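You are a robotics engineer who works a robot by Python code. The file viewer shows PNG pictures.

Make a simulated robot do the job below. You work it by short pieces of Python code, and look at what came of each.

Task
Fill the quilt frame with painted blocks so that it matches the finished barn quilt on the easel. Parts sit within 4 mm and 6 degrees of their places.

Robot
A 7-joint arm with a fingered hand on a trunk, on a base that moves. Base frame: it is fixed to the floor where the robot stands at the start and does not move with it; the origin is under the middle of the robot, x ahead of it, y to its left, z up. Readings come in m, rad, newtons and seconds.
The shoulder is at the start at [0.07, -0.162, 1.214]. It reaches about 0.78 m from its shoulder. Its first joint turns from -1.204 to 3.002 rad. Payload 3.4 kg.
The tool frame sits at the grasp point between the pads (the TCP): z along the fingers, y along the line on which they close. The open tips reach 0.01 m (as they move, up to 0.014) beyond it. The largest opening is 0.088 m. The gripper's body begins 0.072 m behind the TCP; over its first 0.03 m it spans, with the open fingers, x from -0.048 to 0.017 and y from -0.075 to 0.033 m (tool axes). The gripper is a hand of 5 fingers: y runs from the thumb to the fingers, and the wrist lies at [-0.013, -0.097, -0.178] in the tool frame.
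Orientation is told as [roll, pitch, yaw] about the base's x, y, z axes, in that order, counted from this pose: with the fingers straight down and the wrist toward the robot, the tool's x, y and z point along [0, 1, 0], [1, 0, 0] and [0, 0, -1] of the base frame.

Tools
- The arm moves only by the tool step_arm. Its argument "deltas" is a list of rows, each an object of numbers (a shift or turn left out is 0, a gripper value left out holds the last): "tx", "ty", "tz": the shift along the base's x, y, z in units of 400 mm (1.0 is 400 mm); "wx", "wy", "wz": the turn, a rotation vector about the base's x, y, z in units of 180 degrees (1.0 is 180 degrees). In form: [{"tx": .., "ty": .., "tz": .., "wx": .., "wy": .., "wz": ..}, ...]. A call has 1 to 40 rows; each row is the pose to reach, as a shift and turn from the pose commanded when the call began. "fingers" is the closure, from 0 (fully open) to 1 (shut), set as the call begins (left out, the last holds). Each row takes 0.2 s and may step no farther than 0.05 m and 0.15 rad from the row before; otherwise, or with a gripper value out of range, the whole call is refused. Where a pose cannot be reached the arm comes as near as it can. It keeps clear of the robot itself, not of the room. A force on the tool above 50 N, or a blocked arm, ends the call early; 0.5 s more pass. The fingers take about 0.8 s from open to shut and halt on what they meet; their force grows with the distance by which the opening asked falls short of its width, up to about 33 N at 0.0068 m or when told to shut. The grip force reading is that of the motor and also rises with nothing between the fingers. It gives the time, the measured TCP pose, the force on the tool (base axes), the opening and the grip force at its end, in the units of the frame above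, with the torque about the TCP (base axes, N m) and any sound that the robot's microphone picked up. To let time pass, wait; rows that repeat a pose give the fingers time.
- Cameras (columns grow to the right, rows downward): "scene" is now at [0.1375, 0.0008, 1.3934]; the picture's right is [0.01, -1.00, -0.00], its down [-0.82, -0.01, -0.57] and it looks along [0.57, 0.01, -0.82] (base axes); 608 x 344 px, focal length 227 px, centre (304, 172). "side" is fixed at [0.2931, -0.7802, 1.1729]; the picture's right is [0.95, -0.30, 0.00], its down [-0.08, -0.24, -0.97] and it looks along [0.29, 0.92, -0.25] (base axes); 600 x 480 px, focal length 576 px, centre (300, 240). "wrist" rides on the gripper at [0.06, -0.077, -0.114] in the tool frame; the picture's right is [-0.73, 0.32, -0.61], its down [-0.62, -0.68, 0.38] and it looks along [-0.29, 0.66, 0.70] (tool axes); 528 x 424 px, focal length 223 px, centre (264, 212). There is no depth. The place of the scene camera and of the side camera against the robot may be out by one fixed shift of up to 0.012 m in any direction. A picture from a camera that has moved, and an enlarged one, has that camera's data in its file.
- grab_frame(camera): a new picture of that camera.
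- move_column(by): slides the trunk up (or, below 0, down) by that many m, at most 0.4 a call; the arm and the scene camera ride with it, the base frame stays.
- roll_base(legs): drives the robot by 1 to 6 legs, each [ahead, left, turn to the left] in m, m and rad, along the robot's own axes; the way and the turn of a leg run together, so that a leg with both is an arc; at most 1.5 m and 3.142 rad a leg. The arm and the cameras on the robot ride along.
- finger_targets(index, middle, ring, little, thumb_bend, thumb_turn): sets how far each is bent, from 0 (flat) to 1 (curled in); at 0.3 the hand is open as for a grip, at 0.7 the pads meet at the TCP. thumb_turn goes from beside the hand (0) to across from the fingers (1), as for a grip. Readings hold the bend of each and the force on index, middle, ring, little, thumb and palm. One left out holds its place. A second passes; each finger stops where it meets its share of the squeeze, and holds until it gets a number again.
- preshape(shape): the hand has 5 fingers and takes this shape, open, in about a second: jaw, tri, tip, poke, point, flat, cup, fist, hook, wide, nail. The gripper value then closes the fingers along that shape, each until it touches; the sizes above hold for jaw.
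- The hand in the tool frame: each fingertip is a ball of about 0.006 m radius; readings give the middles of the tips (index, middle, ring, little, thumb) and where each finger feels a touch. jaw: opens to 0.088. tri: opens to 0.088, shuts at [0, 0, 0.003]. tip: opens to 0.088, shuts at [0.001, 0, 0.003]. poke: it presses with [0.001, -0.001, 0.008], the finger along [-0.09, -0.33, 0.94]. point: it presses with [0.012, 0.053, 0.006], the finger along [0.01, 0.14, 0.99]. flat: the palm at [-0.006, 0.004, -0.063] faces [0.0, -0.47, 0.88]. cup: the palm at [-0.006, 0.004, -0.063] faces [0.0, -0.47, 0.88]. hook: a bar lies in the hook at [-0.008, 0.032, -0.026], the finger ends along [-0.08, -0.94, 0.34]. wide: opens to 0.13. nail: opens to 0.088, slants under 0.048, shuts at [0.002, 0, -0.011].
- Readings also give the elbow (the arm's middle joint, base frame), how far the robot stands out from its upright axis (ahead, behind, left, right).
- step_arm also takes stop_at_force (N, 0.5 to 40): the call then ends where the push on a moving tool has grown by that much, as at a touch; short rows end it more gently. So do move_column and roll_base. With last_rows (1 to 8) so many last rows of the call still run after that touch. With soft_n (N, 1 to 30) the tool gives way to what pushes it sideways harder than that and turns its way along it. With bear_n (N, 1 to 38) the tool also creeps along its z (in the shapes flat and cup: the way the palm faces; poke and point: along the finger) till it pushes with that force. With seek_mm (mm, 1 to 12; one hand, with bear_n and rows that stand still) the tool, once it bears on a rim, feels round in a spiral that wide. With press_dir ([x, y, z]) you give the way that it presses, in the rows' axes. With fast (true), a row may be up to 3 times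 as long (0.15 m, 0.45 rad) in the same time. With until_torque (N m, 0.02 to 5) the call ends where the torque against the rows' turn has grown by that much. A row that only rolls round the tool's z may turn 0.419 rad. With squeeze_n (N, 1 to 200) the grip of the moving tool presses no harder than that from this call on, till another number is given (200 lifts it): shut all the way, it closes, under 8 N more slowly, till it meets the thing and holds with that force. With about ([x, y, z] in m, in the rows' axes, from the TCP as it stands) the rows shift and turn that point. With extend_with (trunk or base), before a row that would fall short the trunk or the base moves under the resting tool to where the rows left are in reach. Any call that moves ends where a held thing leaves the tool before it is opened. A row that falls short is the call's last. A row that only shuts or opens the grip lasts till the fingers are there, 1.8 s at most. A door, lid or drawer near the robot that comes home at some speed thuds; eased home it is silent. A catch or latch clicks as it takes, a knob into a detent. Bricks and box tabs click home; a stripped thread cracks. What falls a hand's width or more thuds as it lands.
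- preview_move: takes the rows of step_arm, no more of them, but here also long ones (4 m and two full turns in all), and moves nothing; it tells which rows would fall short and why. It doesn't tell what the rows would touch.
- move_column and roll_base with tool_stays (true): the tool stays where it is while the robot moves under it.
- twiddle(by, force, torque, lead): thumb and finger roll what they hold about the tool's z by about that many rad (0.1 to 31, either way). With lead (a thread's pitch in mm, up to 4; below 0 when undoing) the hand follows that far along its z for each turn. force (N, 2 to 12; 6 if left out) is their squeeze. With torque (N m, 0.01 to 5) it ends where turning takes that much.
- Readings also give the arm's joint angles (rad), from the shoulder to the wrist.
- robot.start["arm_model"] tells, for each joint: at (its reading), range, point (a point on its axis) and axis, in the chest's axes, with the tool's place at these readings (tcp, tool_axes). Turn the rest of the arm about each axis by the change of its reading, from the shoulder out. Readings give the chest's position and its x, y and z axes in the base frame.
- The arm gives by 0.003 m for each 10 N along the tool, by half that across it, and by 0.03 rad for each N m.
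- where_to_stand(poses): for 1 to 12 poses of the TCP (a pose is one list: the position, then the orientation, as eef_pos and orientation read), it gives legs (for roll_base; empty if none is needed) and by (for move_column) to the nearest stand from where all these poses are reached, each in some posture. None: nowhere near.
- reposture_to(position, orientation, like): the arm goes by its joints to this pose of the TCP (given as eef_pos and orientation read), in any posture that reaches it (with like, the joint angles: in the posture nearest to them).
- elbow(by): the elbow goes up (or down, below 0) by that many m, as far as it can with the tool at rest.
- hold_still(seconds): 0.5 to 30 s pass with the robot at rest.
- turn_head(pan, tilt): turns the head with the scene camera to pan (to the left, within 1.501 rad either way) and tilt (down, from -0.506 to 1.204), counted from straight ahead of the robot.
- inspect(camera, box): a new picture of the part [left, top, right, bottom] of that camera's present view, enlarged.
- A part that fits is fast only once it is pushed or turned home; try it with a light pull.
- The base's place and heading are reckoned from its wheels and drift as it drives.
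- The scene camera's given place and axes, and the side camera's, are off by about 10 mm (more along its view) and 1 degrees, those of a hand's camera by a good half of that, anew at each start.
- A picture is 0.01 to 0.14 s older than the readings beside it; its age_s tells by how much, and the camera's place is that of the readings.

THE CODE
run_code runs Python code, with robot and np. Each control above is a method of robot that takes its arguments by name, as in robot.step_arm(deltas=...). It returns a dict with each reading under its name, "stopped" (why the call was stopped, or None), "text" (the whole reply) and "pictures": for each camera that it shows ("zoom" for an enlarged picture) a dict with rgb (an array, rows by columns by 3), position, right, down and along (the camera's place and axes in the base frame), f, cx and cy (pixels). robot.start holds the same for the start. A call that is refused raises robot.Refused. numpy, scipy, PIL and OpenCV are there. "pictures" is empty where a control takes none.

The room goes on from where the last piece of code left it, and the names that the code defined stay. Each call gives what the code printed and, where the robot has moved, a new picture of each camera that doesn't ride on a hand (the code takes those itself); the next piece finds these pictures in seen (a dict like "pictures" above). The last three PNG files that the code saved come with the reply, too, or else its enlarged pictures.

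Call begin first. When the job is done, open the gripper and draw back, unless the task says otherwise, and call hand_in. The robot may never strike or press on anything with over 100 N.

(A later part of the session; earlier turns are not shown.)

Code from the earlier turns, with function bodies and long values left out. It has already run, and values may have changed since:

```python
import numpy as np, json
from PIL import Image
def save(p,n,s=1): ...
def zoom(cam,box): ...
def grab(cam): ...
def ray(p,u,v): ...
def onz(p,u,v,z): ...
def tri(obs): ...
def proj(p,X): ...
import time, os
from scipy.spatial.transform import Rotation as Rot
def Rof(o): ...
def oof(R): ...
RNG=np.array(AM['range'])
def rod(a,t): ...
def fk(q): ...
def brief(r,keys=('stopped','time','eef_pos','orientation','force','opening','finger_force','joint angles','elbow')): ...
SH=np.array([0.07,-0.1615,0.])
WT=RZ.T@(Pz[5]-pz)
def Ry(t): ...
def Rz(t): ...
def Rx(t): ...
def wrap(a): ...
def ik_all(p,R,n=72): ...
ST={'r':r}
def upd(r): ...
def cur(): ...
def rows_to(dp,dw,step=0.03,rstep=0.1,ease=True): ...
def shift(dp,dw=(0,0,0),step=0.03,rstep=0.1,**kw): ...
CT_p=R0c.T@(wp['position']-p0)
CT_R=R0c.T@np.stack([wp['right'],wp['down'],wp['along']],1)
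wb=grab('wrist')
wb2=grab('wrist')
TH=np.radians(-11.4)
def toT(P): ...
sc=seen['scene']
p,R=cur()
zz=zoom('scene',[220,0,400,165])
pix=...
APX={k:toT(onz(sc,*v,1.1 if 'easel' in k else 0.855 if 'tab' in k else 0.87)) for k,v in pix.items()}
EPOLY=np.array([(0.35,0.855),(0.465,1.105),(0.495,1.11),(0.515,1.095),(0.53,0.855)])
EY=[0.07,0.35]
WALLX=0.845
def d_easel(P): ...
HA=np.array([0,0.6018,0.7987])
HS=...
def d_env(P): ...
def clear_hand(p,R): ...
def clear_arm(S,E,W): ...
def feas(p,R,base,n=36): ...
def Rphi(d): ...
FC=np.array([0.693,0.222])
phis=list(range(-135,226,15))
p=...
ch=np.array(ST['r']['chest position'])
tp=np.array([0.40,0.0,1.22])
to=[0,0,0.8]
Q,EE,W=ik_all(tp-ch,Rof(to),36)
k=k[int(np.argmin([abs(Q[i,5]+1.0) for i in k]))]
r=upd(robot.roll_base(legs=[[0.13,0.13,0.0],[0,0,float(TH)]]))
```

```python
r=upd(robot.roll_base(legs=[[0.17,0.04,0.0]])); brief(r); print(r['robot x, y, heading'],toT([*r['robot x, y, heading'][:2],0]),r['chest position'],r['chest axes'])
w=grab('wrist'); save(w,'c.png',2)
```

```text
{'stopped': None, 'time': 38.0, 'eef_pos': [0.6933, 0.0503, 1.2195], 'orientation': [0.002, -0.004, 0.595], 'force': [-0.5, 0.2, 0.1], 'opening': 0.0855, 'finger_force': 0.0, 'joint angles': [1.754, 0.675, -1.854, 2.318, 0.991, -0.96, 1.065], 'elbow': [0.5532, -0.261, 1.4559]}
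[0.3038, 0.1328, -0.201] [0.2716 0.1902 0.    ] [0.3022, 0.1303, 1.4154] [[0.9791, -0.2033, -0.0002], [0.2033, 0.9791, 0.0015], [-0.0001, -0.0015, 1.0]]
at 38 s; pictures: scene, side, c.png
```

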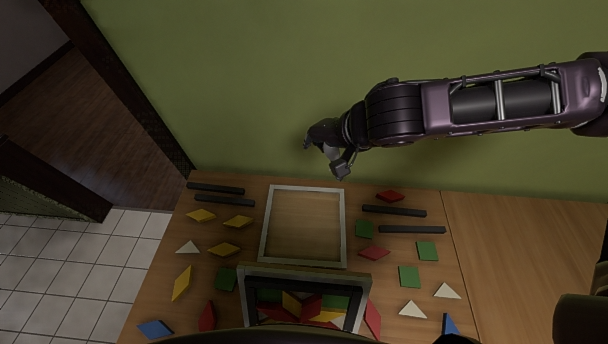

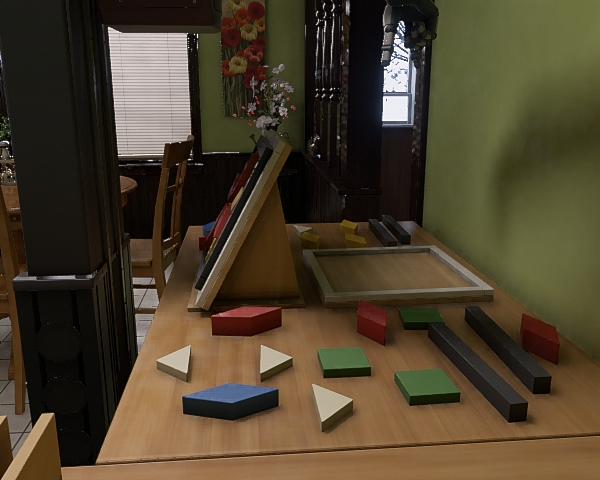

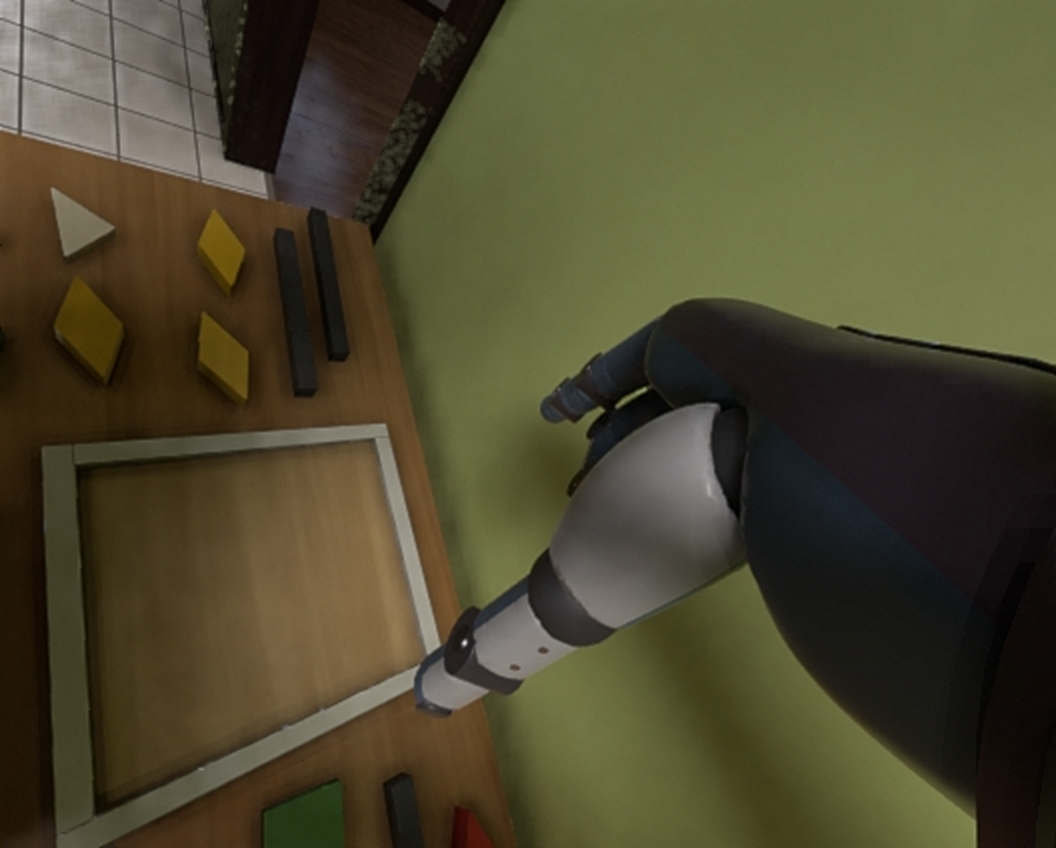

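```python
# base(odometry) -> table frame:  pT = Rz(-th) @ pB + off
TF={'th':TH,'off':np.zeros(3)}
def B2T(p): return np.asarray(p,float)@Rz(TF['th'])+TF['off']
def T2B(p): return (np.asarray(p,float)-TF['off'])@Rz(TF['th']).T
def RB2T(R): return Rz(-TF['th'])@R
def RT2B(R): return Rz(TF['th'])@R
def curT(): p,R=cur(); return B2T(p),RB2T(R)
def phi_of(R): return np.degrees(np.arctan2(R[1,1],R[0,1]))
def chestT():
    r=ST['r']; return B2T(r['chest position']),RB2T(np.array(r['chest axes']).T)
def logR(R): return Rot.from_matrix(R).as_rotvec()
def expR(w): return Rot.from_rotvec(w).as_matrix()
def ik_step(q,p,R,it=6):
    q=q.copy()
    for _ in range(it):
        pc,Rc,P,A=fk(q); e=np.r_[p-pc,0.3*logR(R@Rc.T)]
        if np.linalg.norm(e)<2e-4: break
        J=np.vstack([np.cross(A,pc-P).T,0.3*A.T])
        m=np.minimum(q-RNG[:,0],RNG[:,1]-q); wgt=np.clip(m/0.25,0.02,1)
        q=np.clip(q+wgt*(J.T@np.linalg.solve((J*wgt)@J.T+1e-5*np.eye(6),e)),RNG[:,0],RNG[:,1])
    return q,np.linalg.norm(e)
def state_clear(q=None):
    c,Rc=chestT(); q=np.array(ST['r']['joint angles']) if q is None else q
    p,R,P,A=fk(q); P=P@Rc.T+c
    return clear_hand(Rc@p+c,Rc@R),clear_arm(P[1],P[3][None],P[5])[0]
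def predict(path):
    c,Rc=chestT(); q=np.array(ST['r']['joint angles']); ch_=ca=1;er=0
    for p,R in path:
        q,e=ik_step(q,Rc.T@(p-c),Rc.T@R,10); er=max(er,e)
        h,a=state_clear(q); ch_=min(ch_,clear_hand(p,R)); ca=min(ca,a)
    return q,er,ch_,ca
def interp(p0,R0_,p1,R1,step,rstep,smooth=True):
    dw=logR(R1@R0_.T); n=max(1,int(np.ceil(max(np.linalg.norm(p1-p0)/step,np.linalg.norm(dw)/rstep))))
    return [(p0+(p1-p0)*t,expR(dw*t)@R0_) for t in np.arange(1,n+1)/n]
def run_path(path,**kw):
    p0,R0_=curT(); Rb=Rz(TF['th'])
    rows=[dict(zip(('tx','ty','tz','wx','wy','wz'),map(float,np.r_[Rb@(p-p0)/0.4,Rb@logR(R@R0_.T)/np.pi]))) for p,R in path]
    r=upd(robot.step_arm(deltas=rows,**kw))
    if r['stopped']: print('STOPPED:',r['stopped'])
    return r
def perr(p,R):
    pc,Rc=curT(); return p-pc,logR(R@Rc.T)
def goto(p,R=None,step=0.03,rstep=0.1,minh=0.003,mina=0.008,force=False,verbose=True,**kw):
    p=np.array(p,float); p0,R0_=curT()
    if R is None: R=R0_
    elif np.isscalar(R): R=Rphi(R)
    path=interp(p0,R0_,p,R,step,rstep)
    q,er,h,a=predict(path)
    if not force and (er>0.003 or h<minh or a<mina): raise RuntimeError(f'goto refused: ik err {er:.4f} hand {h:.3f} arm {a:.3f} q {q}')
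    while path:
        r=run_path(path[:40],**kw); path=path[40:]
        if r['stopped']: break
    ep,ew=perr(p,R)
    if verbose or np.linalg.norm(ep)>0.004: print('at',curT()[0],'phi %.1f'%phi_of(curT()[1]),'err mm',np.round(ep*1000,1),'deg',np.round(np.degrees(ew),2),'q',r['joint angles'],'pred',np.round(q,2),'clr',np.round(state_clear(),3),'chz',r['chest position'][2])
    return r
print(curT()[0],phi_of(curT()[1]),chestT(),state_clear())
r=goto([0.70,0.15,1.10],45)
r=goto([0.72,0.16,1.0],45)
t0=time.time(); w=grab('wrist'); print(time.time()-t0); t0=time.time(); z=zoom('wrist',[0,212,264,424]); print(time.time()-t0,{k:v for k,v in z.items() if k!='rgb'}); save(w,'c.png',2)
```

```text
[0.6697 0.1863 1.2195] 45.49098881028399 (array([0.2705, 0.1875, 1.4154]), array([[ 1.    ,  0.0058,  0.0002],
       [-0.0058,  1.    , -0.0015],
       [-0.0002,  0.0015,  1.    ]])) (np.float64(0.12763772672940701), np.float64(0.18460328192767134))
at [0.6999 0.1509 1.1004] phi 44.9 err mm [ 0.1 -0.9 -0.4] deg [ 0.12 -0.04  0.08] q [1.482, 0.73, -1.979, 2.115, 0.689, -0.766, 0.99] pred [ 1.47  0.73 -1.98  2.11  0.68 -0.75  0.99] clr [0.099 0.156] chz 1.4119
at [0.719  0.1591 0.9981] phi 44.9 err mm [1.  0.9 1.9] deg [ 0.12 -0.04  0.08] q [1.239, 0.611, -1.981, 1.803, 0.51, -0.609, 0.997] pred [ 1.24  0.61 -1.99  1.8   0.5  -0.6   1.  ] clr [0.074 0.117] chz 1.41
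1.3059165477752686
0.7634286880493164 {'position': array([0.6404, 0.0203, 1.1116]), 'right': array([ 0.6734, -0.4243,  0.6055]), 'down': array([-0.2238, -0.8975, -0.3799]), 'along': array([ 0.7046,  0.1203, -0.6994]), 'f': 445.5, 'cx': 528.0, 'cy': 0.0, 'age_s': 0.019}
at 41 s; pictures: scene, side, c.png
```

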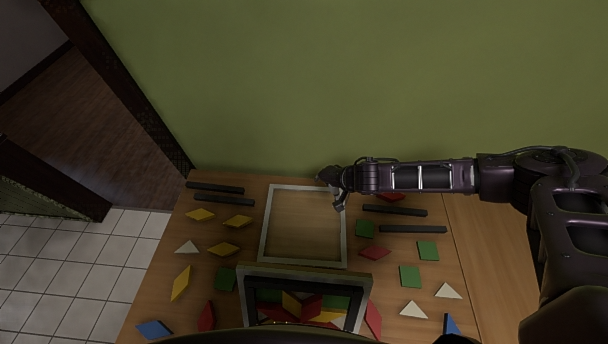

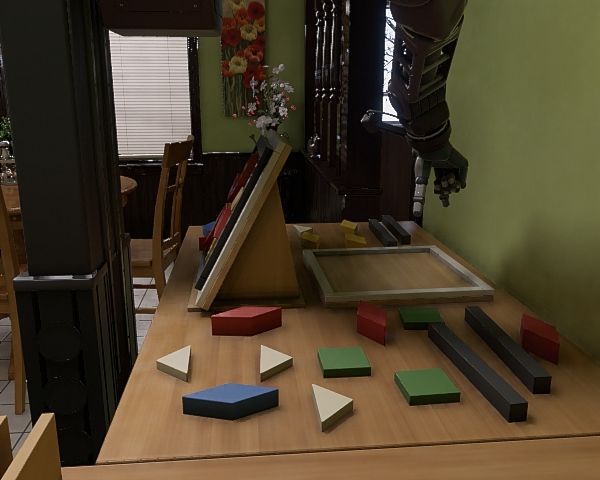

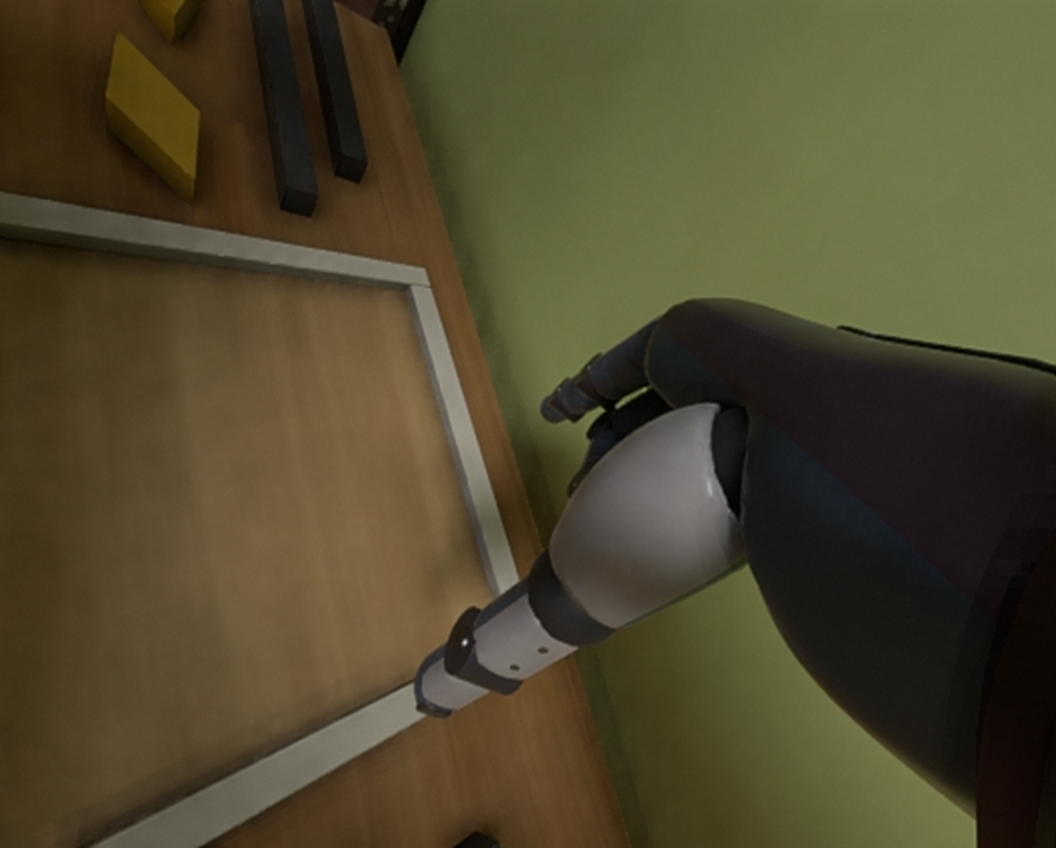

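```python
def mosaic(cam='wrist',k=2,skip=()):
    Wd,Hd={'wrist':(528,424),'scene':(608,344),'side':(600,480)}[cam]
    out=np.zeros((Hd*k,Wd*k,3),np.uint8); p0=None
    for i in range(k):
        for j in range(k):
            if (i,j) in skip: continue
            z=zoom(cam,[j*Wd//k,i*Hd//k,(j+1)*Wd//k,(i+1)*Hd//k]); out[i*Hd:(i+1)*Hd,j*Wd:(j+1)*Wd]=z['rgb']
            if p0 is None: p0=dict(z); p0['cx']=z['cx']+j*Wd; p0['cy']=z['cy']+i*Hd
    p0['rgb']=out; return stamp(p0,cam)
def stamp(p,cam):
    p['cam']=cam; p['tcp']=cur(); p['tips']=np.array(ST['r']['fingertips']); p['q']=np.array(ST['r']['joint angles']); p['TF']=dict(th=TF['th'],off=TF['off'].copy()); return p
def Rtilt(phi,ax=0,ay=0): return Rphi(phi)@Rx(np.radians(ax))@Ry(np.radians(ay))
CAL=[mosaic()]
poses=[([0.70,0.22,1.02],Rtilt(80)),([0.68,0.26,1.0],Rtilt(110)),([0.66,0.2,1.08],Rtilt(90,20,0)),([0.66,0.12,1.08],Rtilt(45,20,15)),([0.72,0.08,1.04],Rtilt(0,0,0)),([0.68,-0.03,1.02],Rtilt(0,20,0)),([0.64,-0.10,1.0],Rtilt(30,0,15))]
for p,R in poses:
    try:
        goto(p,R); CAL.append(mosaic())
    except RuntimeError as e: print(e)
def sheet(ims,n,cols=3,w=528):
    ims=[np.array(Image.fromarray(i['rgb'] if isinstance(i,dict) else i).resize((w,int(w*(i['rgb'] if isinstance(i,dict) else i).shape[0]/(i['rgb'] if isinstance(i,dict) else i).shape[1])),Image.LANCZOS)) for i in ims]
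    h=max(i.shape[0] for i in ims); rows=(len(ims)+cols-1)//cols; o=np.zeros((rows*h,cols*w,3),np.uint8)
    for k,i in enumerate(ims): o[k//cols*h:k//cols*h+i.shape[0],k%cols*w:(k%cols+1)*w]=i
    Image.fromarray(o).save(n)
sheet(CAL,'a.png',4,400)
```

```text
at [0.7013 0.221  1.0218] phi 80.4 err mm [-1.3 -1.  -1.8] deg [-0.42 -0.1  -0.38] q [1.632, 0.237, -2.494, 1.67, 0.96, -0.01, 0.59] pred [ 1.62  0.25 -2.48  1.68  0.95 -0.04  0.59] clr [0.089 0.097] chz 1.41
at [0.6805 0.2594 1.    ] phi 110.0 err mm [-0.5  0.6  0. ] deg [-0.05 -0.02 -0.01] q [1.566, 0.017, -2.555, 1.393, 0.061, 0.394, 1.204] pred [ 1.58  0.01 -2.57  1.41  0.1   0.39  1.18] clr [0.075 0.07 ] chz 1.4123
goto refused: ik err 0.0140 hand 0.086 arm 0.081 q [ 1.944   0.0246 -2.5656  1.8768 -1.2821  0.2384  3.002 ]
goto refused: ik err 0.1479 hand 0.079 arm 0.074 q [ 2.0441  0.2587 -2.5656  2.0194 -0.6261  0.0173  3.002 ]
at [0.7193 0.0789 1.0412] phi -0.5 err mm [ 0.7  1.1 -1.2] deg [ 0.06 -0.17  0.52] q [1.354, 0.712, -2.054, 2.058, 0.387, -1.175, 1.799] pred [ 1.43  0.69 -2.16  2.06  0.38 -1.13  1.87] clr [0.073 0.114] chz 1.411
at [ 0.6806 -0.0289  1.0176] phi 0.3 err mm [-0.6 -1.1  2.4] deg [-0.22 -0.11 -0.21] q [1.457, 0.967, -2.155, 1.937, 0.878, -0.864, 1.3] pred [ 1.51  0.96 -2.22  1.95  0.87 -0.84  1.33] clr [0.104 0.144] chz 1.4106
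goto refused: ik err 0.0425 hand 0.111 arm 0.156 q [ 1.5807  1.2376 -2.5656  1.7492  0.218   0.1523  1.3421]
at 50 s; pictures: scene, side, a.png
```

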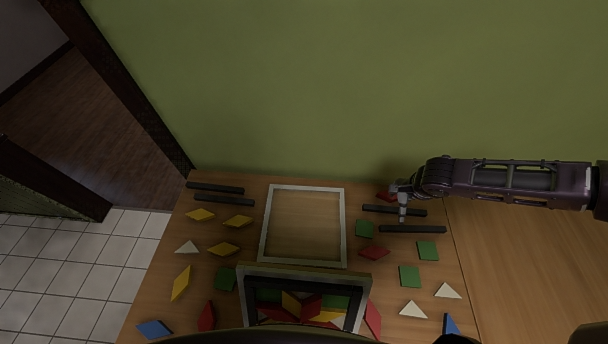

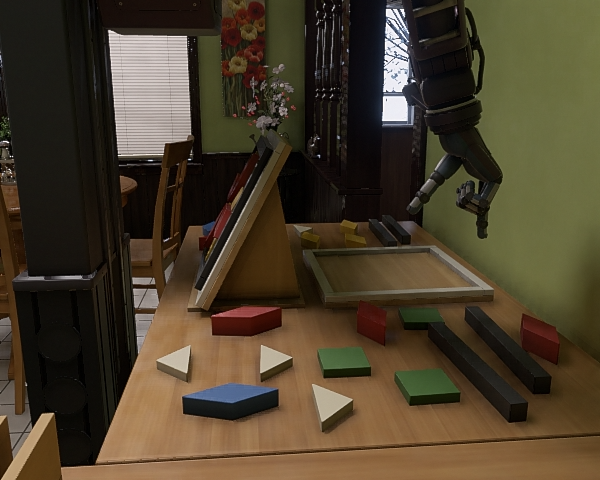

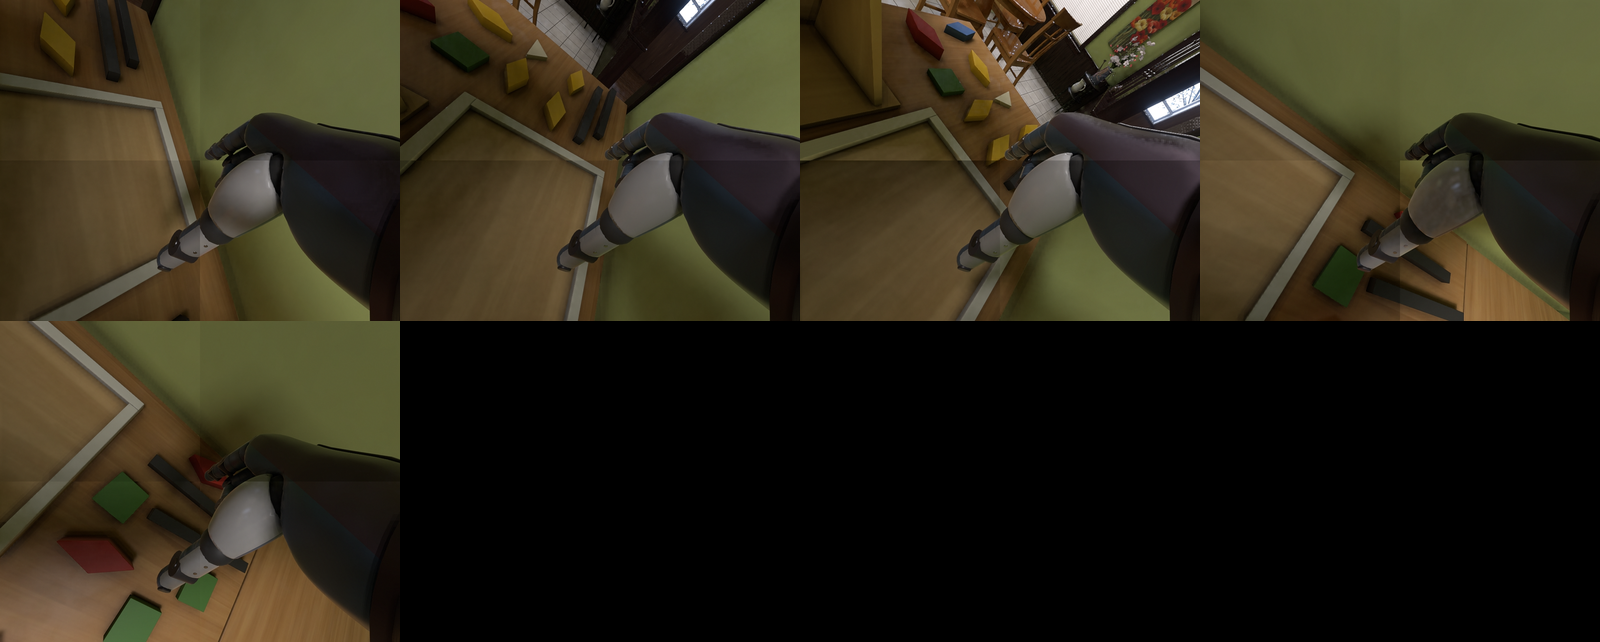

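```python
def nodes(p,R,n=90,cz=None):
    c,Rc=chestT()
    if cz is not None: c=c.copy(); c[2]=cz
    Q,EE,W=ik_all(Rc.T@(p-c),Rc.T@R,n)
    if len(Q)==0: return Q,np.zeros(0)
    E=EE@Rc.T+c; cl=clear_arm(Rc@SH+c,E,Rc@W+c)
    m=np.minimum(Q-RNG[:,0],RNG[:,1]-Q)
    ok=(Q[:,1]>-0.15)&(cl>0.015)&(m.min(1)>0.03)&(Q[:,2]<0.3)
    cost=(np.clip(1-m/0.35,0,1)**2).sum(1)*2+np.clip(1-np.abs(Q[:,5])/0.45,0,1)**2*1.5+np.clip(1-cl/0.07,0,1)**2*3+np.clip((0.15-Q[:,1])/0.3,0,1)**2
    return Q[ok],cost[ok]
def plan(wps,tail=(),step=0.03,rstep=0.12):
    "wps: list of (p,R) to execute; tail: later poses only to be kept in mind"
    p,R=curT(); path=[]; ends=[]
    for P_,R_ in list(wps)+list(tail):
        R_=Rphi(R_) if np.isscalar(R_) else R_; P_=np.array(P_,float)
        path+=interp(p,R,P_,R_,step,rstep); p,R=P_,R_; ends.append(len(path))
    nex=ends[len(wps)-1]
    hc=min(clear_hand(p,R) for p,R in path[:nex])
    # let the elbow swing at the start and at the last executed pose
    path=[curT()]*3+path[:nex]+[path[nex-1]]*3+path[nex:]; nex+=6
    prevQ=np.array(ST['r']['joint angles'])[None]; prevC=np.zeros(1); back=[];Qs=[]
    for k,(p,R) in enumerate(path):
        Q,c=nodes(p,R)
        if k<3: Q=np.vstack([Q,ST['r']['joint angles']]); c=np.r_[c,3]
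        if len(Q)==0: raise RuntimeError(f'no posture at {k}/{len(path)} {p} phi {phi_of(R):.0f}')
        D=Q[:,None]-prevQ[None]; e=(D**2).sum(2)*3+np.where(np.abs(D).max(2)>0.8,1e6,0)+prevC[None]
        b=e.argmin(1); wk=0.15 if k<nex-1 else 1.0
        prevC=e[np.arange(len(Q)),b]+wk*c; prevQ=Q; back.append(b); Qs.append(Q)
        if prevC.min()>1e5: raise RuntimeError(f'no continuous path at {k}/{len(path)} {p} phi {phi_of(R):.0f}')
    i=prevC.argmin(); qs=[]
    for k in range(len(path)-1,-1,-1): qs.append(Qs[k][i]); i=back[k][i]
    return path,np.array(qs[::-1]),nex,hc
def seg_ok(q0,q1,pts,tol):
    c,Rc=chestT()
    for t in np.linspace(0,1,9)[1:-1]:
        q=q0+(q1-q0)*t; p,R,_,_=fk(q); p=Rc@p+c; R=Rc@R
        if np.linalg.norm(pts-p,axis=1).min()>tol or R[2,2]>-0.85: return False
        h,a=state_clear(q)
        if h<0.004 or a<0.012: return False
    return True
def travel(wps,tail=(),tol=0.025,verbose=True):
    path,qs,nex,hc=plan(wps,tail)
    if hc<0.004: raise RuntimeError(f'hand clearance {hc:.3f}')
    k=-1; pts=np.array([p for p,R in path[:nex]]); pts=np.vstack([pts,(pts[1:]+pts[:-1])/2]); n=0
    while k<nex-1:
        q0=np.array(ST['r']['joint angles']); j=k+1
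        for jj in range(nex-1,k,-1):
            if np.abs(qs[jj]-q0).max()<1.3 and seg_ok(q0,qs[jj],pts,tol): j=jj;break
        p,R=path[j]
        r=upd(robot.reposture_to(position=T2B(p).tolist(),orientation=oof(RT2B(R)).tolist(),like=qs[j].tolist())); k=j; n+=1
        if r['stopped']: print('STOPPED',r['stopped']); raise RuntimeError('stopped')
        if np.abs(np.array(r['joint angles'])-qs[j]).max()>0.35: print('posture differs',r['joint angles'],qs[j])
    ep,ew=perr(*path[nex-1])
    if verbose: print(n,'legs; at',curT()[0],'phi %.1f'%phi_of(curT()[1]),'err',np.round(ep*1000,1),'q',r['joint angles'],'clr',np.round(state_clear(),3),'chz',r['chest position'][2])
    return r
poses=[([0.64,-0.10,1.0],Rtilt(30,0,15)),([0.60,-0.06,1.02],Rtilt(0,20,0)),([0.64,0.0,1.05],Rtilt(45,-15,-20)),([0.68,0.10,1.08],Rtilt(45,20,15)),([0.68,0.2,1.08],Rtilt(90,20,0)),([0.70,0.22,1.06],Rtilt(80,0,-22)),([0.68,0.20,1.0],Rtilt(135,0,0))]
for p,R in poses:
    try:
        t0=time.time(); travel([(p,R)]); print(time.time()-t0); CAL.append(mosaic())
    except RuntimeError as e: print(e)
sheet(CAL[5:],'a.png',4,400)
```

```text
2 legs; at [ 0.6401 -0.1011  1.    ] phi 29.9 err [-0.1  1.1  0. ] q [0.316, 1.321, -0.988, 1.747, 1.799, -0.421, -0.492] clr [0.157 0.212] chz 1.4116
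4.585984945297241
2 legs; at [ 0.5999 -0.0604  1.0196] phi 0.2 err [0.1 0.4 0.4] q [0.394, 1.222, -0.99, 2.192, 0.705, -1.166, 1.004] clr [0.081 0.146] chz 1.4118
2.8860392570495605
1 legs; at [ 0.6403 -0.0012  1.0499] phi 45.1 err [-0.3  1.2  0.1] q [0.035, 1.223, -0.846, 2.281, -0.164, -0.579, 0.745] clr [0.049 0.107] chz 1.4123
2.7519474029541016
2 legs; at [0.6807 0.1013 1.0792] phi 44.8 err [-0.7 -1.3  0.8] q [1.101, 0.803, -1.442, 1.878, 1.323, -1.108, 0.377] clr [0.095 0.098] chz 1.412
4.3812172412872314
1 legs; at [0.6807 0.2008 1.0797] phi 90.2 err [-0.7 -0.8  0.3] q [1.321, 0.424, -1.703, 1.785, 1.351, -1.103, -0.197] clr [0.108 0.103] chz 1.4105
1.4966959953308105
1 legs; at [0.6995 0.2202 1.0592] phi 79.8 err [ 0.5 -0.2  0.8] q [0.942, 0.569, -1.489, 1.993, 0.586, -0.909, 0.023] clr [0.059 0.12 ] chz 1.4124
1.683436393737793
2 legs; at [0.68   0.2003 1.001 ] phi 134.9 err [-0.  -0.3 -1. ] q [1.121, 0.34, -1.676, 1.283, 1.913, -1.147, -1.607] clr [0.043 0.038] chz 1.4101
3.382128953933716
at 69 s; pictures: scene, side, a.png
```

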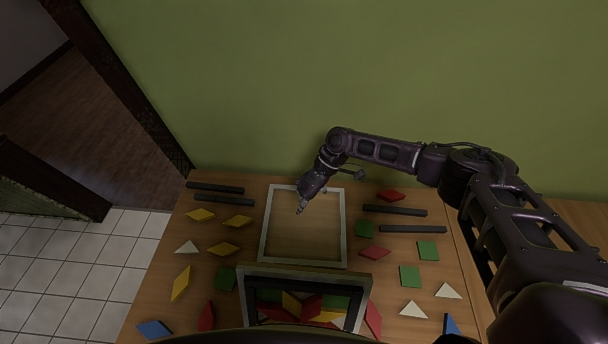

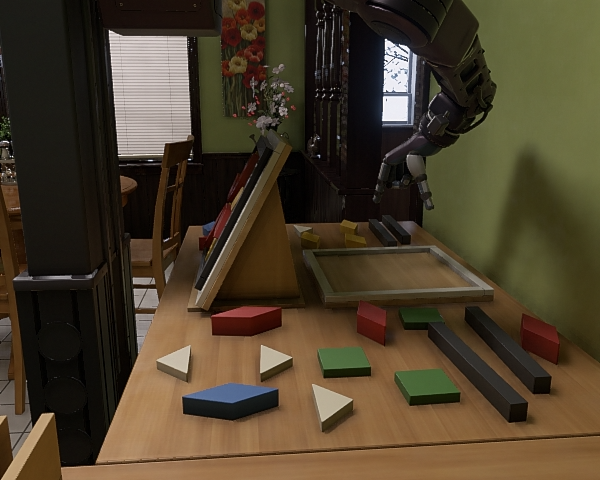

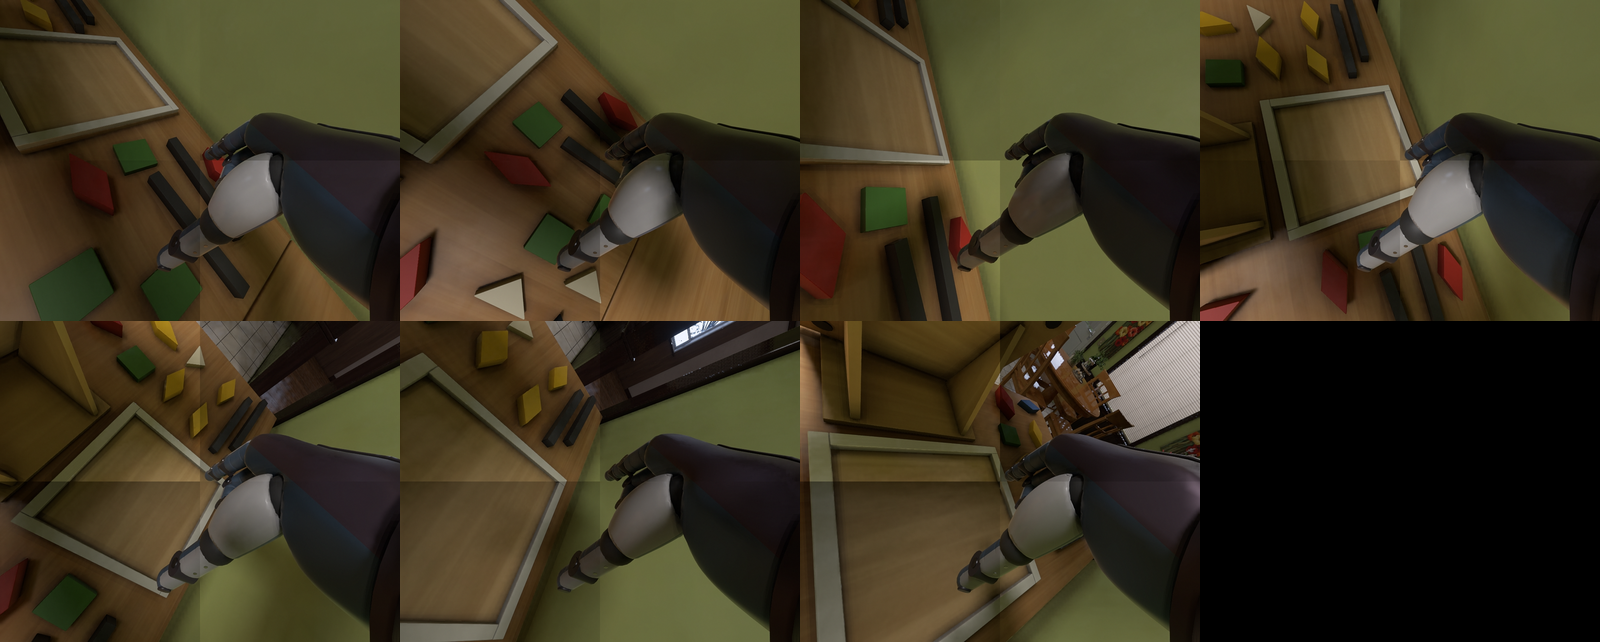

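```python
import cv2
from scipy.optimize import least_squares
from scipy.ndimage import map_coordinates, gaussian_filter
PR={'dim':np.array([0.055,0.055,0.055,0.208,0.018]), # square side, diamond side, triangle leg, bar length, bar width
    'h':np.array([0.012,0.012,0.019,0.025,0.02,0.019]), # G T Y R B U
    'zt':np.array([0.855]),'fdim':np.array([0.13,0.115,0.008,0.018]), # outer half, inner half, floor over table, rim top over table
    'F':np.array([0.682,0.224,0.0]),'wrist':np.zeros(6),'scene':np.zeros(6),'side':np.zeros(6)}
KIND='GTYRBU'; ONFLOOR=set(); HELD={}
def shape2d(name,P):
    k=name[0]; d=P['dim']
    if k=='G': return np.array([[1,1],[-1,1],[-1,-1],[1,-1]])*d[0]/2
    if k in 'YRU': a=d[1]*np.cos(np.pi/8);b=d[1]*np.sin(np.pi/8); return np.array([[a,0],[0,b],[-a,0],[0,-b]])
    if k=='T': h=d[2]/np.sqrt(2); return np.array([[2*h/3,0],[-h/3,h],[-h/3,-h]])   # apex along +x
    if k=='B': return np.array([[1,1],[-1,1],[-1,-1],[1,-1]])*d[3:5]/2
def height(name,P=None): return (P or PR)['h'][KIND.index(name[0])]
def verts(name,P):
    x=P[name]
    if name=='F':
        o,i,zf,zr=P['fdim']; s=np.array([[1,1],[-1,1],[-1,-1],[1,-1]])
        V=np.vstack([np.c_[s*o,[zr]*4],np.c_[s*i,[zr]*4],np.c_[s*i,[zf]*4],np.c_[s*o,[zf]*4]])
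        return V@Rz(x[2]).T+[x[0],x[1],P['zt'][0]]
    s=shape2d(name,P);n=len(s);h=height(name,P)
    V=np.vstack([np.c_[s,[h]*n],np.c_[s,[0]*n]])
    if len(x)==3: return V@Rz(x[2]).T+[x[0],x[1],P['zt'][0]+(P['fdim'][2] if name in ONFLOOR else 0)]
    return (V-[0,0,h/2])@(Rx(x[4])@Ry(x[5])@Rz(x[2])).T+[x[0],x[1],x[3]+h/2]   # free pose: x y yaw z tiltx tilty
def edges(name,V):
    if name=='F': return [(b+i,b+(i+1)%4) for b in (0,4,8,12) for i in range(4)]
    n=len(V)//2
    return [(i,(i+1)%n) for i in range(n)]+[(n+i,n+(i+1)%n) for i in range(n)]+[(i,n+i) for i in range(n)]
def planes(V):
    n=len(V)//2;c=V.mean(0);N=[np.cross(V[1]-V[0],V[2]-V[0])]*2+[np.cross(V[(i+1)%n]-V[i],V[n+i]-V[i]) for i in range(n)]
    Q=np.vstack([V[0],V[n],V[:n]]);N=np.array(N);N/=np.linalg.norm(N,axis=1)[:,None];N*=np.sign(((Q-c)*N).sum(1))[:,None]
    return N,(N*Q).sum(1)
def solids(names,P):
    out=[]
    for nm in names:
        V=verts(nm,P)
        if nm=='F':
            for i in range(4):
                j=(i+1)%4; e=V[j]-V[i]; e/=np.linalg.norm(e); wv=P['fdim'][0]-P['fdim'][1]
                top=np.array([V[i],V[j],V[4+j]+e*wv,V[4+i]-e*wv]); bot=top.copy(); bot[:,2]=P['zt'][0]; out.append(planes(np.vstack([top,bot])))
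        else: out.append(planes(V))
    out.append(planes(np.array([[x,y,z] for y in EY for x,z in EPOLY])))
    return out
def visible(X,o,sol):
    D=o-X; L=np.linalg.norm(D,axis=1); D=D/L[:,None]; vis=np.ones(len(X),bool)
    for N,d in sol:
        a=X@N.T-(d-0.00012); b=D@N.T
        with np.errstate(all='ignore'): t=-a/b
        t0=np.where(b<0,t,-1e9).max(1); t1=np.where(b>0,t,1e9).min(1)
        vis&=~((np.maximum(t0,0)<np.minimum(t1,L)))
    return vis
def camT(p,P=None,vk=None):
    P=P or PR; tf=p['TF']; Rr=np.stack([p['right'],p['down'],p['along']],1); o=np.array(p['position'],float)
    c=P[p['cam']]; o=o+Rr@c[:3]; Rr=Rr@expR(c[3:])
    if p['cam']=='side': tf=TF0
    o=o@Rz(tf['th'])+tf['off']; Rr=Rz(-tf['th'])@Rr
    if vk is not None and vk in P:
        v=P[vk]; dR=expR(v[3:]); o=dR@(o-PIV)+PIV+v[:3]; Rr=dR@Rr
    return o,Rr
TF0=dict(th=TH,off=np.zeros(3)); PIV=np.array([0.68,0.22,0.86])
def pj(p,X,cam):
    Y=(X-cam[0])@cam[1]; return np.c_[p['cx']+p['f']*Y[:,0]/Y[:,2],p['cy']+p['f']*Y[:,1]/Y[:,2]],Y[:,2]
def backp(p,u,v,z,vk=None):
    o,R=camT(p,None,vk); d=R@np.array([(u-p['cx'])/p['f'],(v-p['cy'])/p['f'],1]); return o+d*(z-o[2])/d[2]
def draw(p,names,n=None,P=None,vk=None,s=1,pts=None,gain=1.5,crop=None):
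    P=P or PR; im=np.clip(p['rgb']*float(gain),0,255).astype(np.uint8)
    x0=y0=0
    if crop is not None: x0,y0,x1,y1=[int(c) for c in crop]; im=im[y0:y1,x0:x1]
    im=np.ascontiguousarray(cv2.resize(im,None,fx=s,fy=s,interpolation=cv2.INTER_CUBIC)); cam=camT(p,P,vk); sol=solids(names,P)
    for nm in names:
        V=verts(nm,P)
        for a,b in edges(nm,V):
            t=np.linspace(0,1,max(4,int(np.linalg.norm(V[a]-V[b])/0.003)))[:,None]; X=V[a]*(1-t)+V[b]*t
            uv,z=pj(p,X,cam); ok=visible(X,cam[0],sol)&(z>0.02)&(np.abs(uv).max(1)<5000)
            for q in uv[ok]: cv2.circle(im,(int(((q[0]-x0)*s-0.5)*16),int(((q[1]-y0)*s-0.5)*16)),12,(0,255,255),-1,cv2.LINE_AA,4)
    if n: Image.fromarray(im).save(n)
    return im
r=travel([([0.62,-0.05,1.2],20)]); r=upd(robot.turn_head(pan=0.0,tilt=1.15))
SC1=mosaic('scene',4,skip=[(i,j) for i in range(4) for j in range(4) if i==0 or j in(0,3)])
save(np.clip(SC1['rgb'][450:1376,608:1824]*1.5,0,255).astype(np.uint8),'a.png')
```

```text
Traceback (most recent call last):
  File "code22", line 80, in <module>
    r=travel([([0.62,-0.05,1.2],20)]); r=upd(robot.turn_head(pan=0.0,tilt=1.15))
  File "code21", line 43, in travel
    path,qs,nex,hc=plan(wps,tail)
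                   ~~~~^^^^^^^^^^
  File "code21", line 26, in plan
    if len(Q)==0: raise RuntimeError(f'no posture at {k}/{len(path)} {p} phi {phi_of(R):.0f}')
                  ^^^^^^^^^^^^^^^^^^^^^^^^^^^^^^^^^^^^^^^^^^^^^^^^^^^^^^^^^^^^^^^^^^^^^^^^^^^^
RuntimeError: no posture at 18/23 [ 0.6235 -0.0353  1.1883] phi 27
at 69 s; pictures: none, as the robot has not moved
```

```python
r=travel([([0.68,0.12,1.08],70),([0.66,-0.22,1.12],0)]); r=upd(robot.turn_head(pan=0.0,tilt=1.15))
SC1=mosaic('scene',4,skip=[(i,j) for i in range(4) for j in range(4) if i==0 or j in(0,3)])
save(np.clip(SC1['rgb'][450:1250,608:1824]*1.5,0,255).astype(np.uint8),'a.png')
```

```text
3 legs; at [ 0.6607 -0.2197  1.1198] phi 0.1 err [-0.7 -0.3  0.2] q [-0.026, 1.74, -0.609, 1.976, 0.836, -0.377, 0.913] clr [0.133 0.233] chz 1.4226
at 75 s; pictures: scene, side, a.png
```

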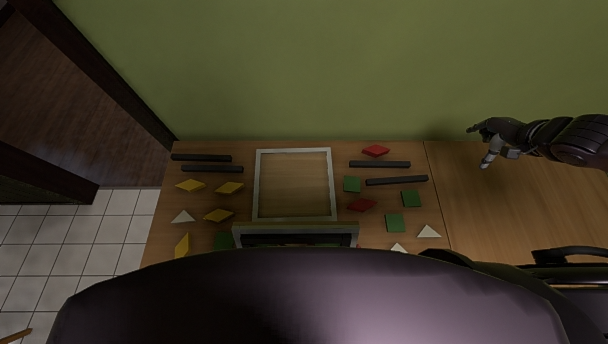

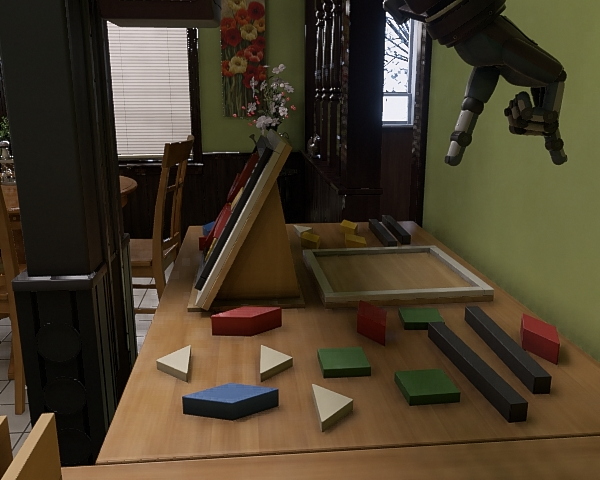

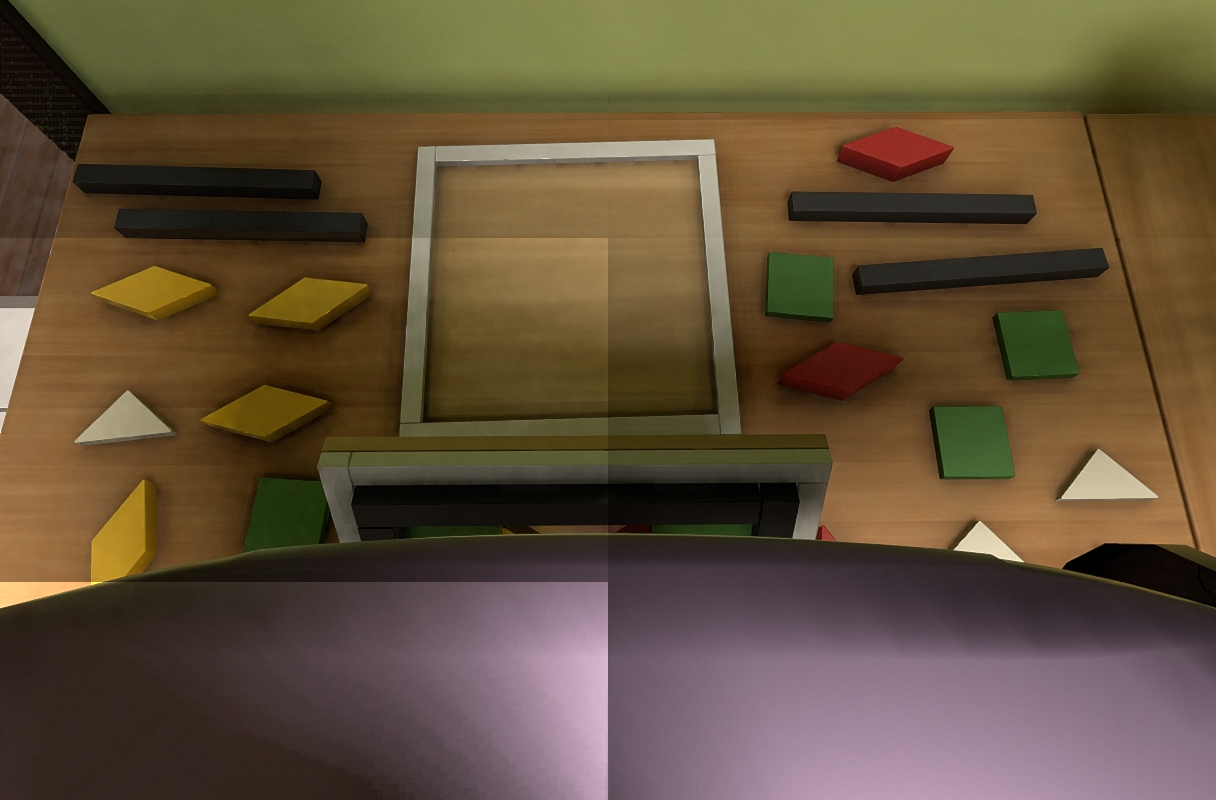

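```python
def bp(uv,z=0.87): return np.array([backp(SC1,u+608,v+450,z)[:2] for u,v in uv])
ang=lambda v: np.arctan2(v[1],v[0])
for nm,uv in {'B3':[(78,169),(319,176)],'B4':[(118,214),(366,219)],'B1':[(792,198),(1035,201)],'B2':[(859,272),(1106,256)],'Y1':[(92,292),(215,286)],'Y2':[(249,316),(369,284)],'Y3':[(202,420),(330,400)],'R1':[(839,152),(953,148)],'R2':[(781,378),(903,358)]}.items():
    X=bp(uv,0.855+height(nm)); PR[nm]=np.r_[X.mean(0),ang(X[0]-X[1])]; print(nm,PR[nm],np.linalg.norm(X[0]-X[1]))
for nm,uv in {'G1':[(769,252),(834,256),(834,318),(768,314)],'G2':[(997,312),(1062,309),(1078,375),(1011,378)],'G3':[(934,406),(1002,405),(1014,476),(943,476)],'F':[(419,147),(715,139),(740,432),(400,436)]}.items():
    X=bp(uv); PR[nm]=np.r_[X.mean(0),ang(X[0]-X[1]+X[3]-X[2])-np.pi/2]; print(nm,PR[nm],np.linalg.norm(X-np.roll(X,1,0),axis=1))
X=bp([(436,160),(700,155),(719,415),(423,421)]); print(np.linalg.norm(X-np.roll(X,1,0),axis=1))
for nm,uv in {'T4':[(128,390),(75,441),(175,432)],'T2':[(1099,449),(1060,499),(1158,496)]}.items():
    X=bp(uv); PR[nm]=np.r_[X.mean(0),ang(X[1]-X[2])-np.pi/2]; print(nm,PR[nm],np.linalg.norm(X-np.roll(X,1,0),axis=1))
HANDPOLY=np.array([(636,340),(655,308),(700,289),(840,316),(1056,350),(1056,848),(965,848),(965,818),(822,708),(745,580),(612,645),(560,650),(520,590),(540,545),(560,490),(580,425),(640,380)])/2
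def prep(p):
    if 'L' in p: return
    a=gaussian_filter(p['rgb'].astype(np.float32),(0.6,0.6,0)); L=np.log(a+12)
    p['L']=np.stack([L.mean(2),1.5*(L[...,0]-L[...,1]),0.8*(L[...,1]-L[...,2])],-1)
    H,Wd=a.shape[:2]; m=np.zeros((H,Wd),np.uint8)
    w0,h0,f0={'wrist':(528,424,222.75),'scene':(608,344,227.3),'side':(600,480,575.7)}[p['cam']]
    m[p['rgb'].max(2)==0]=0
    for x in range(w0,Wd,w0): m[:,x-2:x+2]=1
    for y in range(h0,H,h0): m[y-2:y+2]=1
    if p['cam']=='wrist':
        k=p['f']/f0; tr=lambda q:((np.array(q)-[264,212])*k+[p['cx'],p['cy']])
        cv2.fillPoly(m,[tr(HANDPOLY).astype(np.int32)],1)
        for i,base,wd in ((0,(335,172),30),(1,(330,205),26),(4,(285,300),46)):
            Y=(p['tips'][i]-CT_p)@CT_R; t=np.array([264+f0*Y[0]/Y[2],212+f0*Y[1]/Y[2]])
            mid=(np.array(base)+t)/2+([-4,12] if i==4 else [-4,-6])
            for a_,b_,w_ in ((base,mid,wd),(mid,t,wd*0.85)): cv2.line(m,tuple(tr(a_).astype(int)),tuple(tr(b_).astype(int)),1,int(w_*k))
    p['mask']=m
def samples(p,names,occl,P,vk=None,sp=9,topw=None):
    cam=camT(p,P,vk); sol=solids(occl,P); H,Wd=p['rgb'].shape[:2]; out=[]
    for nm in names:
        V=verts(nm,P); A=[];B=[];T=[]
        for a,b in edges(nm,V):
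            Ln=np.linalg.norm(V[a]-V[b]); uv,z=pj(p,V[[a,b]],cam)
            if z.max()<0.03: continue
            n=int(np.clip(np.linalg.norm(uv[0]-uv[1])/sp,2,60)) if z.min()>0.03 else 60
            e=min(0.004/Ln,0.25); T+=list(np.linspace(e,1-e,n)); A+=[a]*n; B+=[b]*n
        if not A: continue
        A=np.array(A);B=np.array(B);T=np.array(T)[:,None]; X=V[A]*(1-T)+V[B]*T
        uv,z=pj(p,X,cam); d=V[B]-V[A]; d/=np.linalg.norm(d,axis=1)[:,None]; tg=pj(p,X+d*1e-4,cam)[0]-uv; tg/=np.linalg.norm(tg,axis=1)[:,None]+1e-12
        ok=(z>0.03)&(uv[:,0]>6)&(uv[:,1]>6)&(uv[:,0]<Wd-6)&(uv[:,1]<H-6)
        ok[ok]&=visible(X[ok],cam[0],sol)
        ok[ok]&=p['mask'][uv[ok,1].astype(int),uv[ok,0].astype(int)]==0
        if ok.any(): out.append(dict(nm=nm,A=A[ok],B=B[ok],T=T[ok],uv=uv[ok],tg=tg[ok],z=z[ok]))
    return out
def profile(p,uv,tg,rng):
    nr=np.c_[-tg[:,1],tg[:,0]]; s=np.arange(-rng-1.5,rng+1.51,0.5); tt=np.array([-3,-1.5,0,1.5,3])
    G=(uv[:,None,None]+nr[:,None,None]*s[None,:,None,None]+tg[:,None,None]*tt[None,None,:,None]-0.5).astype(np.float32)
    n=len(uv); gx=G[...,0].reshape(n,-1); gy=G[...,1].reshape(n,-1)
    v=cv2.remap(p['L'],gx,gy,cv2.INTER_LINEAR,borderMode=cv2.BORDER_REPLICATE).reshape(n,len(s),5,3).mean(2)
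    mk=cv2.remap(p['mask'],gx,gy,cv2.INTER_NEAREST,borderMode=cv2.BORDER_CONSTANT,borderValue=1).reshape(n,len(s),5)[:,:,2]
    g=np.linalg.norm(v[:,2:]-v[:,:-2],axis=2)*(1-np.maximum(mk[:,2:],mk[:,:-2])); return s[1:-1],g,nr
def match(p,S,rng):
    s,g,nr=profile(p,S['uv'],S['tg'],np.ceil(rng))
    pk=(g[:,1:-1]>=g[:,2:])&(g[:,1:-1]>=g[:,:-2]); sc=np.where(pk,np.minimum(g[:,1:-1],0.25)+0.1*g[:,1:-1],0)*np.exp(-0.5*(s[1:-1]/(0.7*rng))**2)
    i=sc.argmax(1)+1; k=np.arange(len(i)); a,b,c=g[k,i-1],g[k,i],g[k,i+1]
    off=s[i]+0.5*np.clip(0.5*(a-c)/(a-2*b+c-1e-9),-1,1)
    S['nr']=nr; S['d']=(S['uv']*nr).sum(1)+off; S['w']=np.clip((b-0.02)/0.08,0,1)*(sc.max(1)>0); S['off']=off
def coarse(p,names,occl,vk,rad=0.025,st=0.002):
    prep(p); S=samples(p,names,occl,PR,None,14); X=np.vstack([verts(s['nm'],PR)[s['A']]*(1-s['T'])+verts(s['nm'],PR)[s['B']]*s['T'] for s in S]); tg=np.vstack([s['tg'] for s in S]); nr=np.c_[-tg[:,1],tg[:,0]]
    Ls=cv2.GaussianBlur(p['L'],(0,0),2.5*p['f']/445); gx=cv2.Sobel(Ls,-1,1,0)*(1-p['mask'])[...,None]; gy=cv2.Sobel(Ls,-1,0,1)*(1-p['mask'])[...,None]
    cam=camT(p); best=(-1,)
    for dx in np.arange(-rad,rad+1e-6,st):
        for dy in np.arange(-rad,rad+1e-6,st):
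            uv=pj(p,X+[dx,dy,0],cam)[0].astype(int); ok=(uv>=0).all(1)&(uv[:,0]<gx.shape[1])&(uv[:,1]<gx.shape[0]); u,v=uv[ok].T
            s=np.minimum(np.linalg.norm(gx[v,u]*nr[ok,:1]+gy[v,u]*nr[ok,1:],axis=1),0.6).sum()/len(X)
            if s>best[0]: best=(s,dx,dy)
    return best
OBJ=['F','B1','B2','B3','B4','Y1','Y2','Y3','R1','R2','G1','G2','G3','T4','T2']
```

```text
B3 [0.7735 0.5488 1.532 ] 0.2156415610680091
B4 [0.7299 0.5032 1.5426] 0.21641734121296616
B1 [ 0.7429 -0.0817  1.5509] 0.21177007784378796
B2 [ 0.6817 -0.1319  1.6341] 0.21177484528913493
Y1 [0.6635 0.5671 1.6176] 0.10243525365467986
Y2 [0.653  0.4348 1.8513] 0.10051698675839002
Y3 [0.5603 0.4571 1.7255] 0.1004512605683534
R1 [ 0.7896 -0.0713  1.6045] 0.10194170663335195
R2 [ 0.5904 -0.0016  1.7297] 0.10067145532742193
G1 [ 0.6658  0.0224 -0.0715] [0.0564 0.0555 0.0562 0.0547]
G2 [ 0.6134 -0.1662  0.0413] [0.0563 0.0547 0.0565 0.0546]
G3 [ 0.5342 -0.1006  0.002 ] [0.0548 0.0543 0.0555 0.0548]
F [0.6726 0.219  0.0156] [0.2612 0.2683 0.2661 0.2681]
[0.2359 0.2375 0.236  0.2351]
T4 [0.5532 0.5688 0.0859] [0.0559 0.0525 0.0777]
T2 [ 0.5023 -0.1974  0.0244] [0.0516 0.0538 0.0755]
at 75 s; pictures: none, as the robot has not moved
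```

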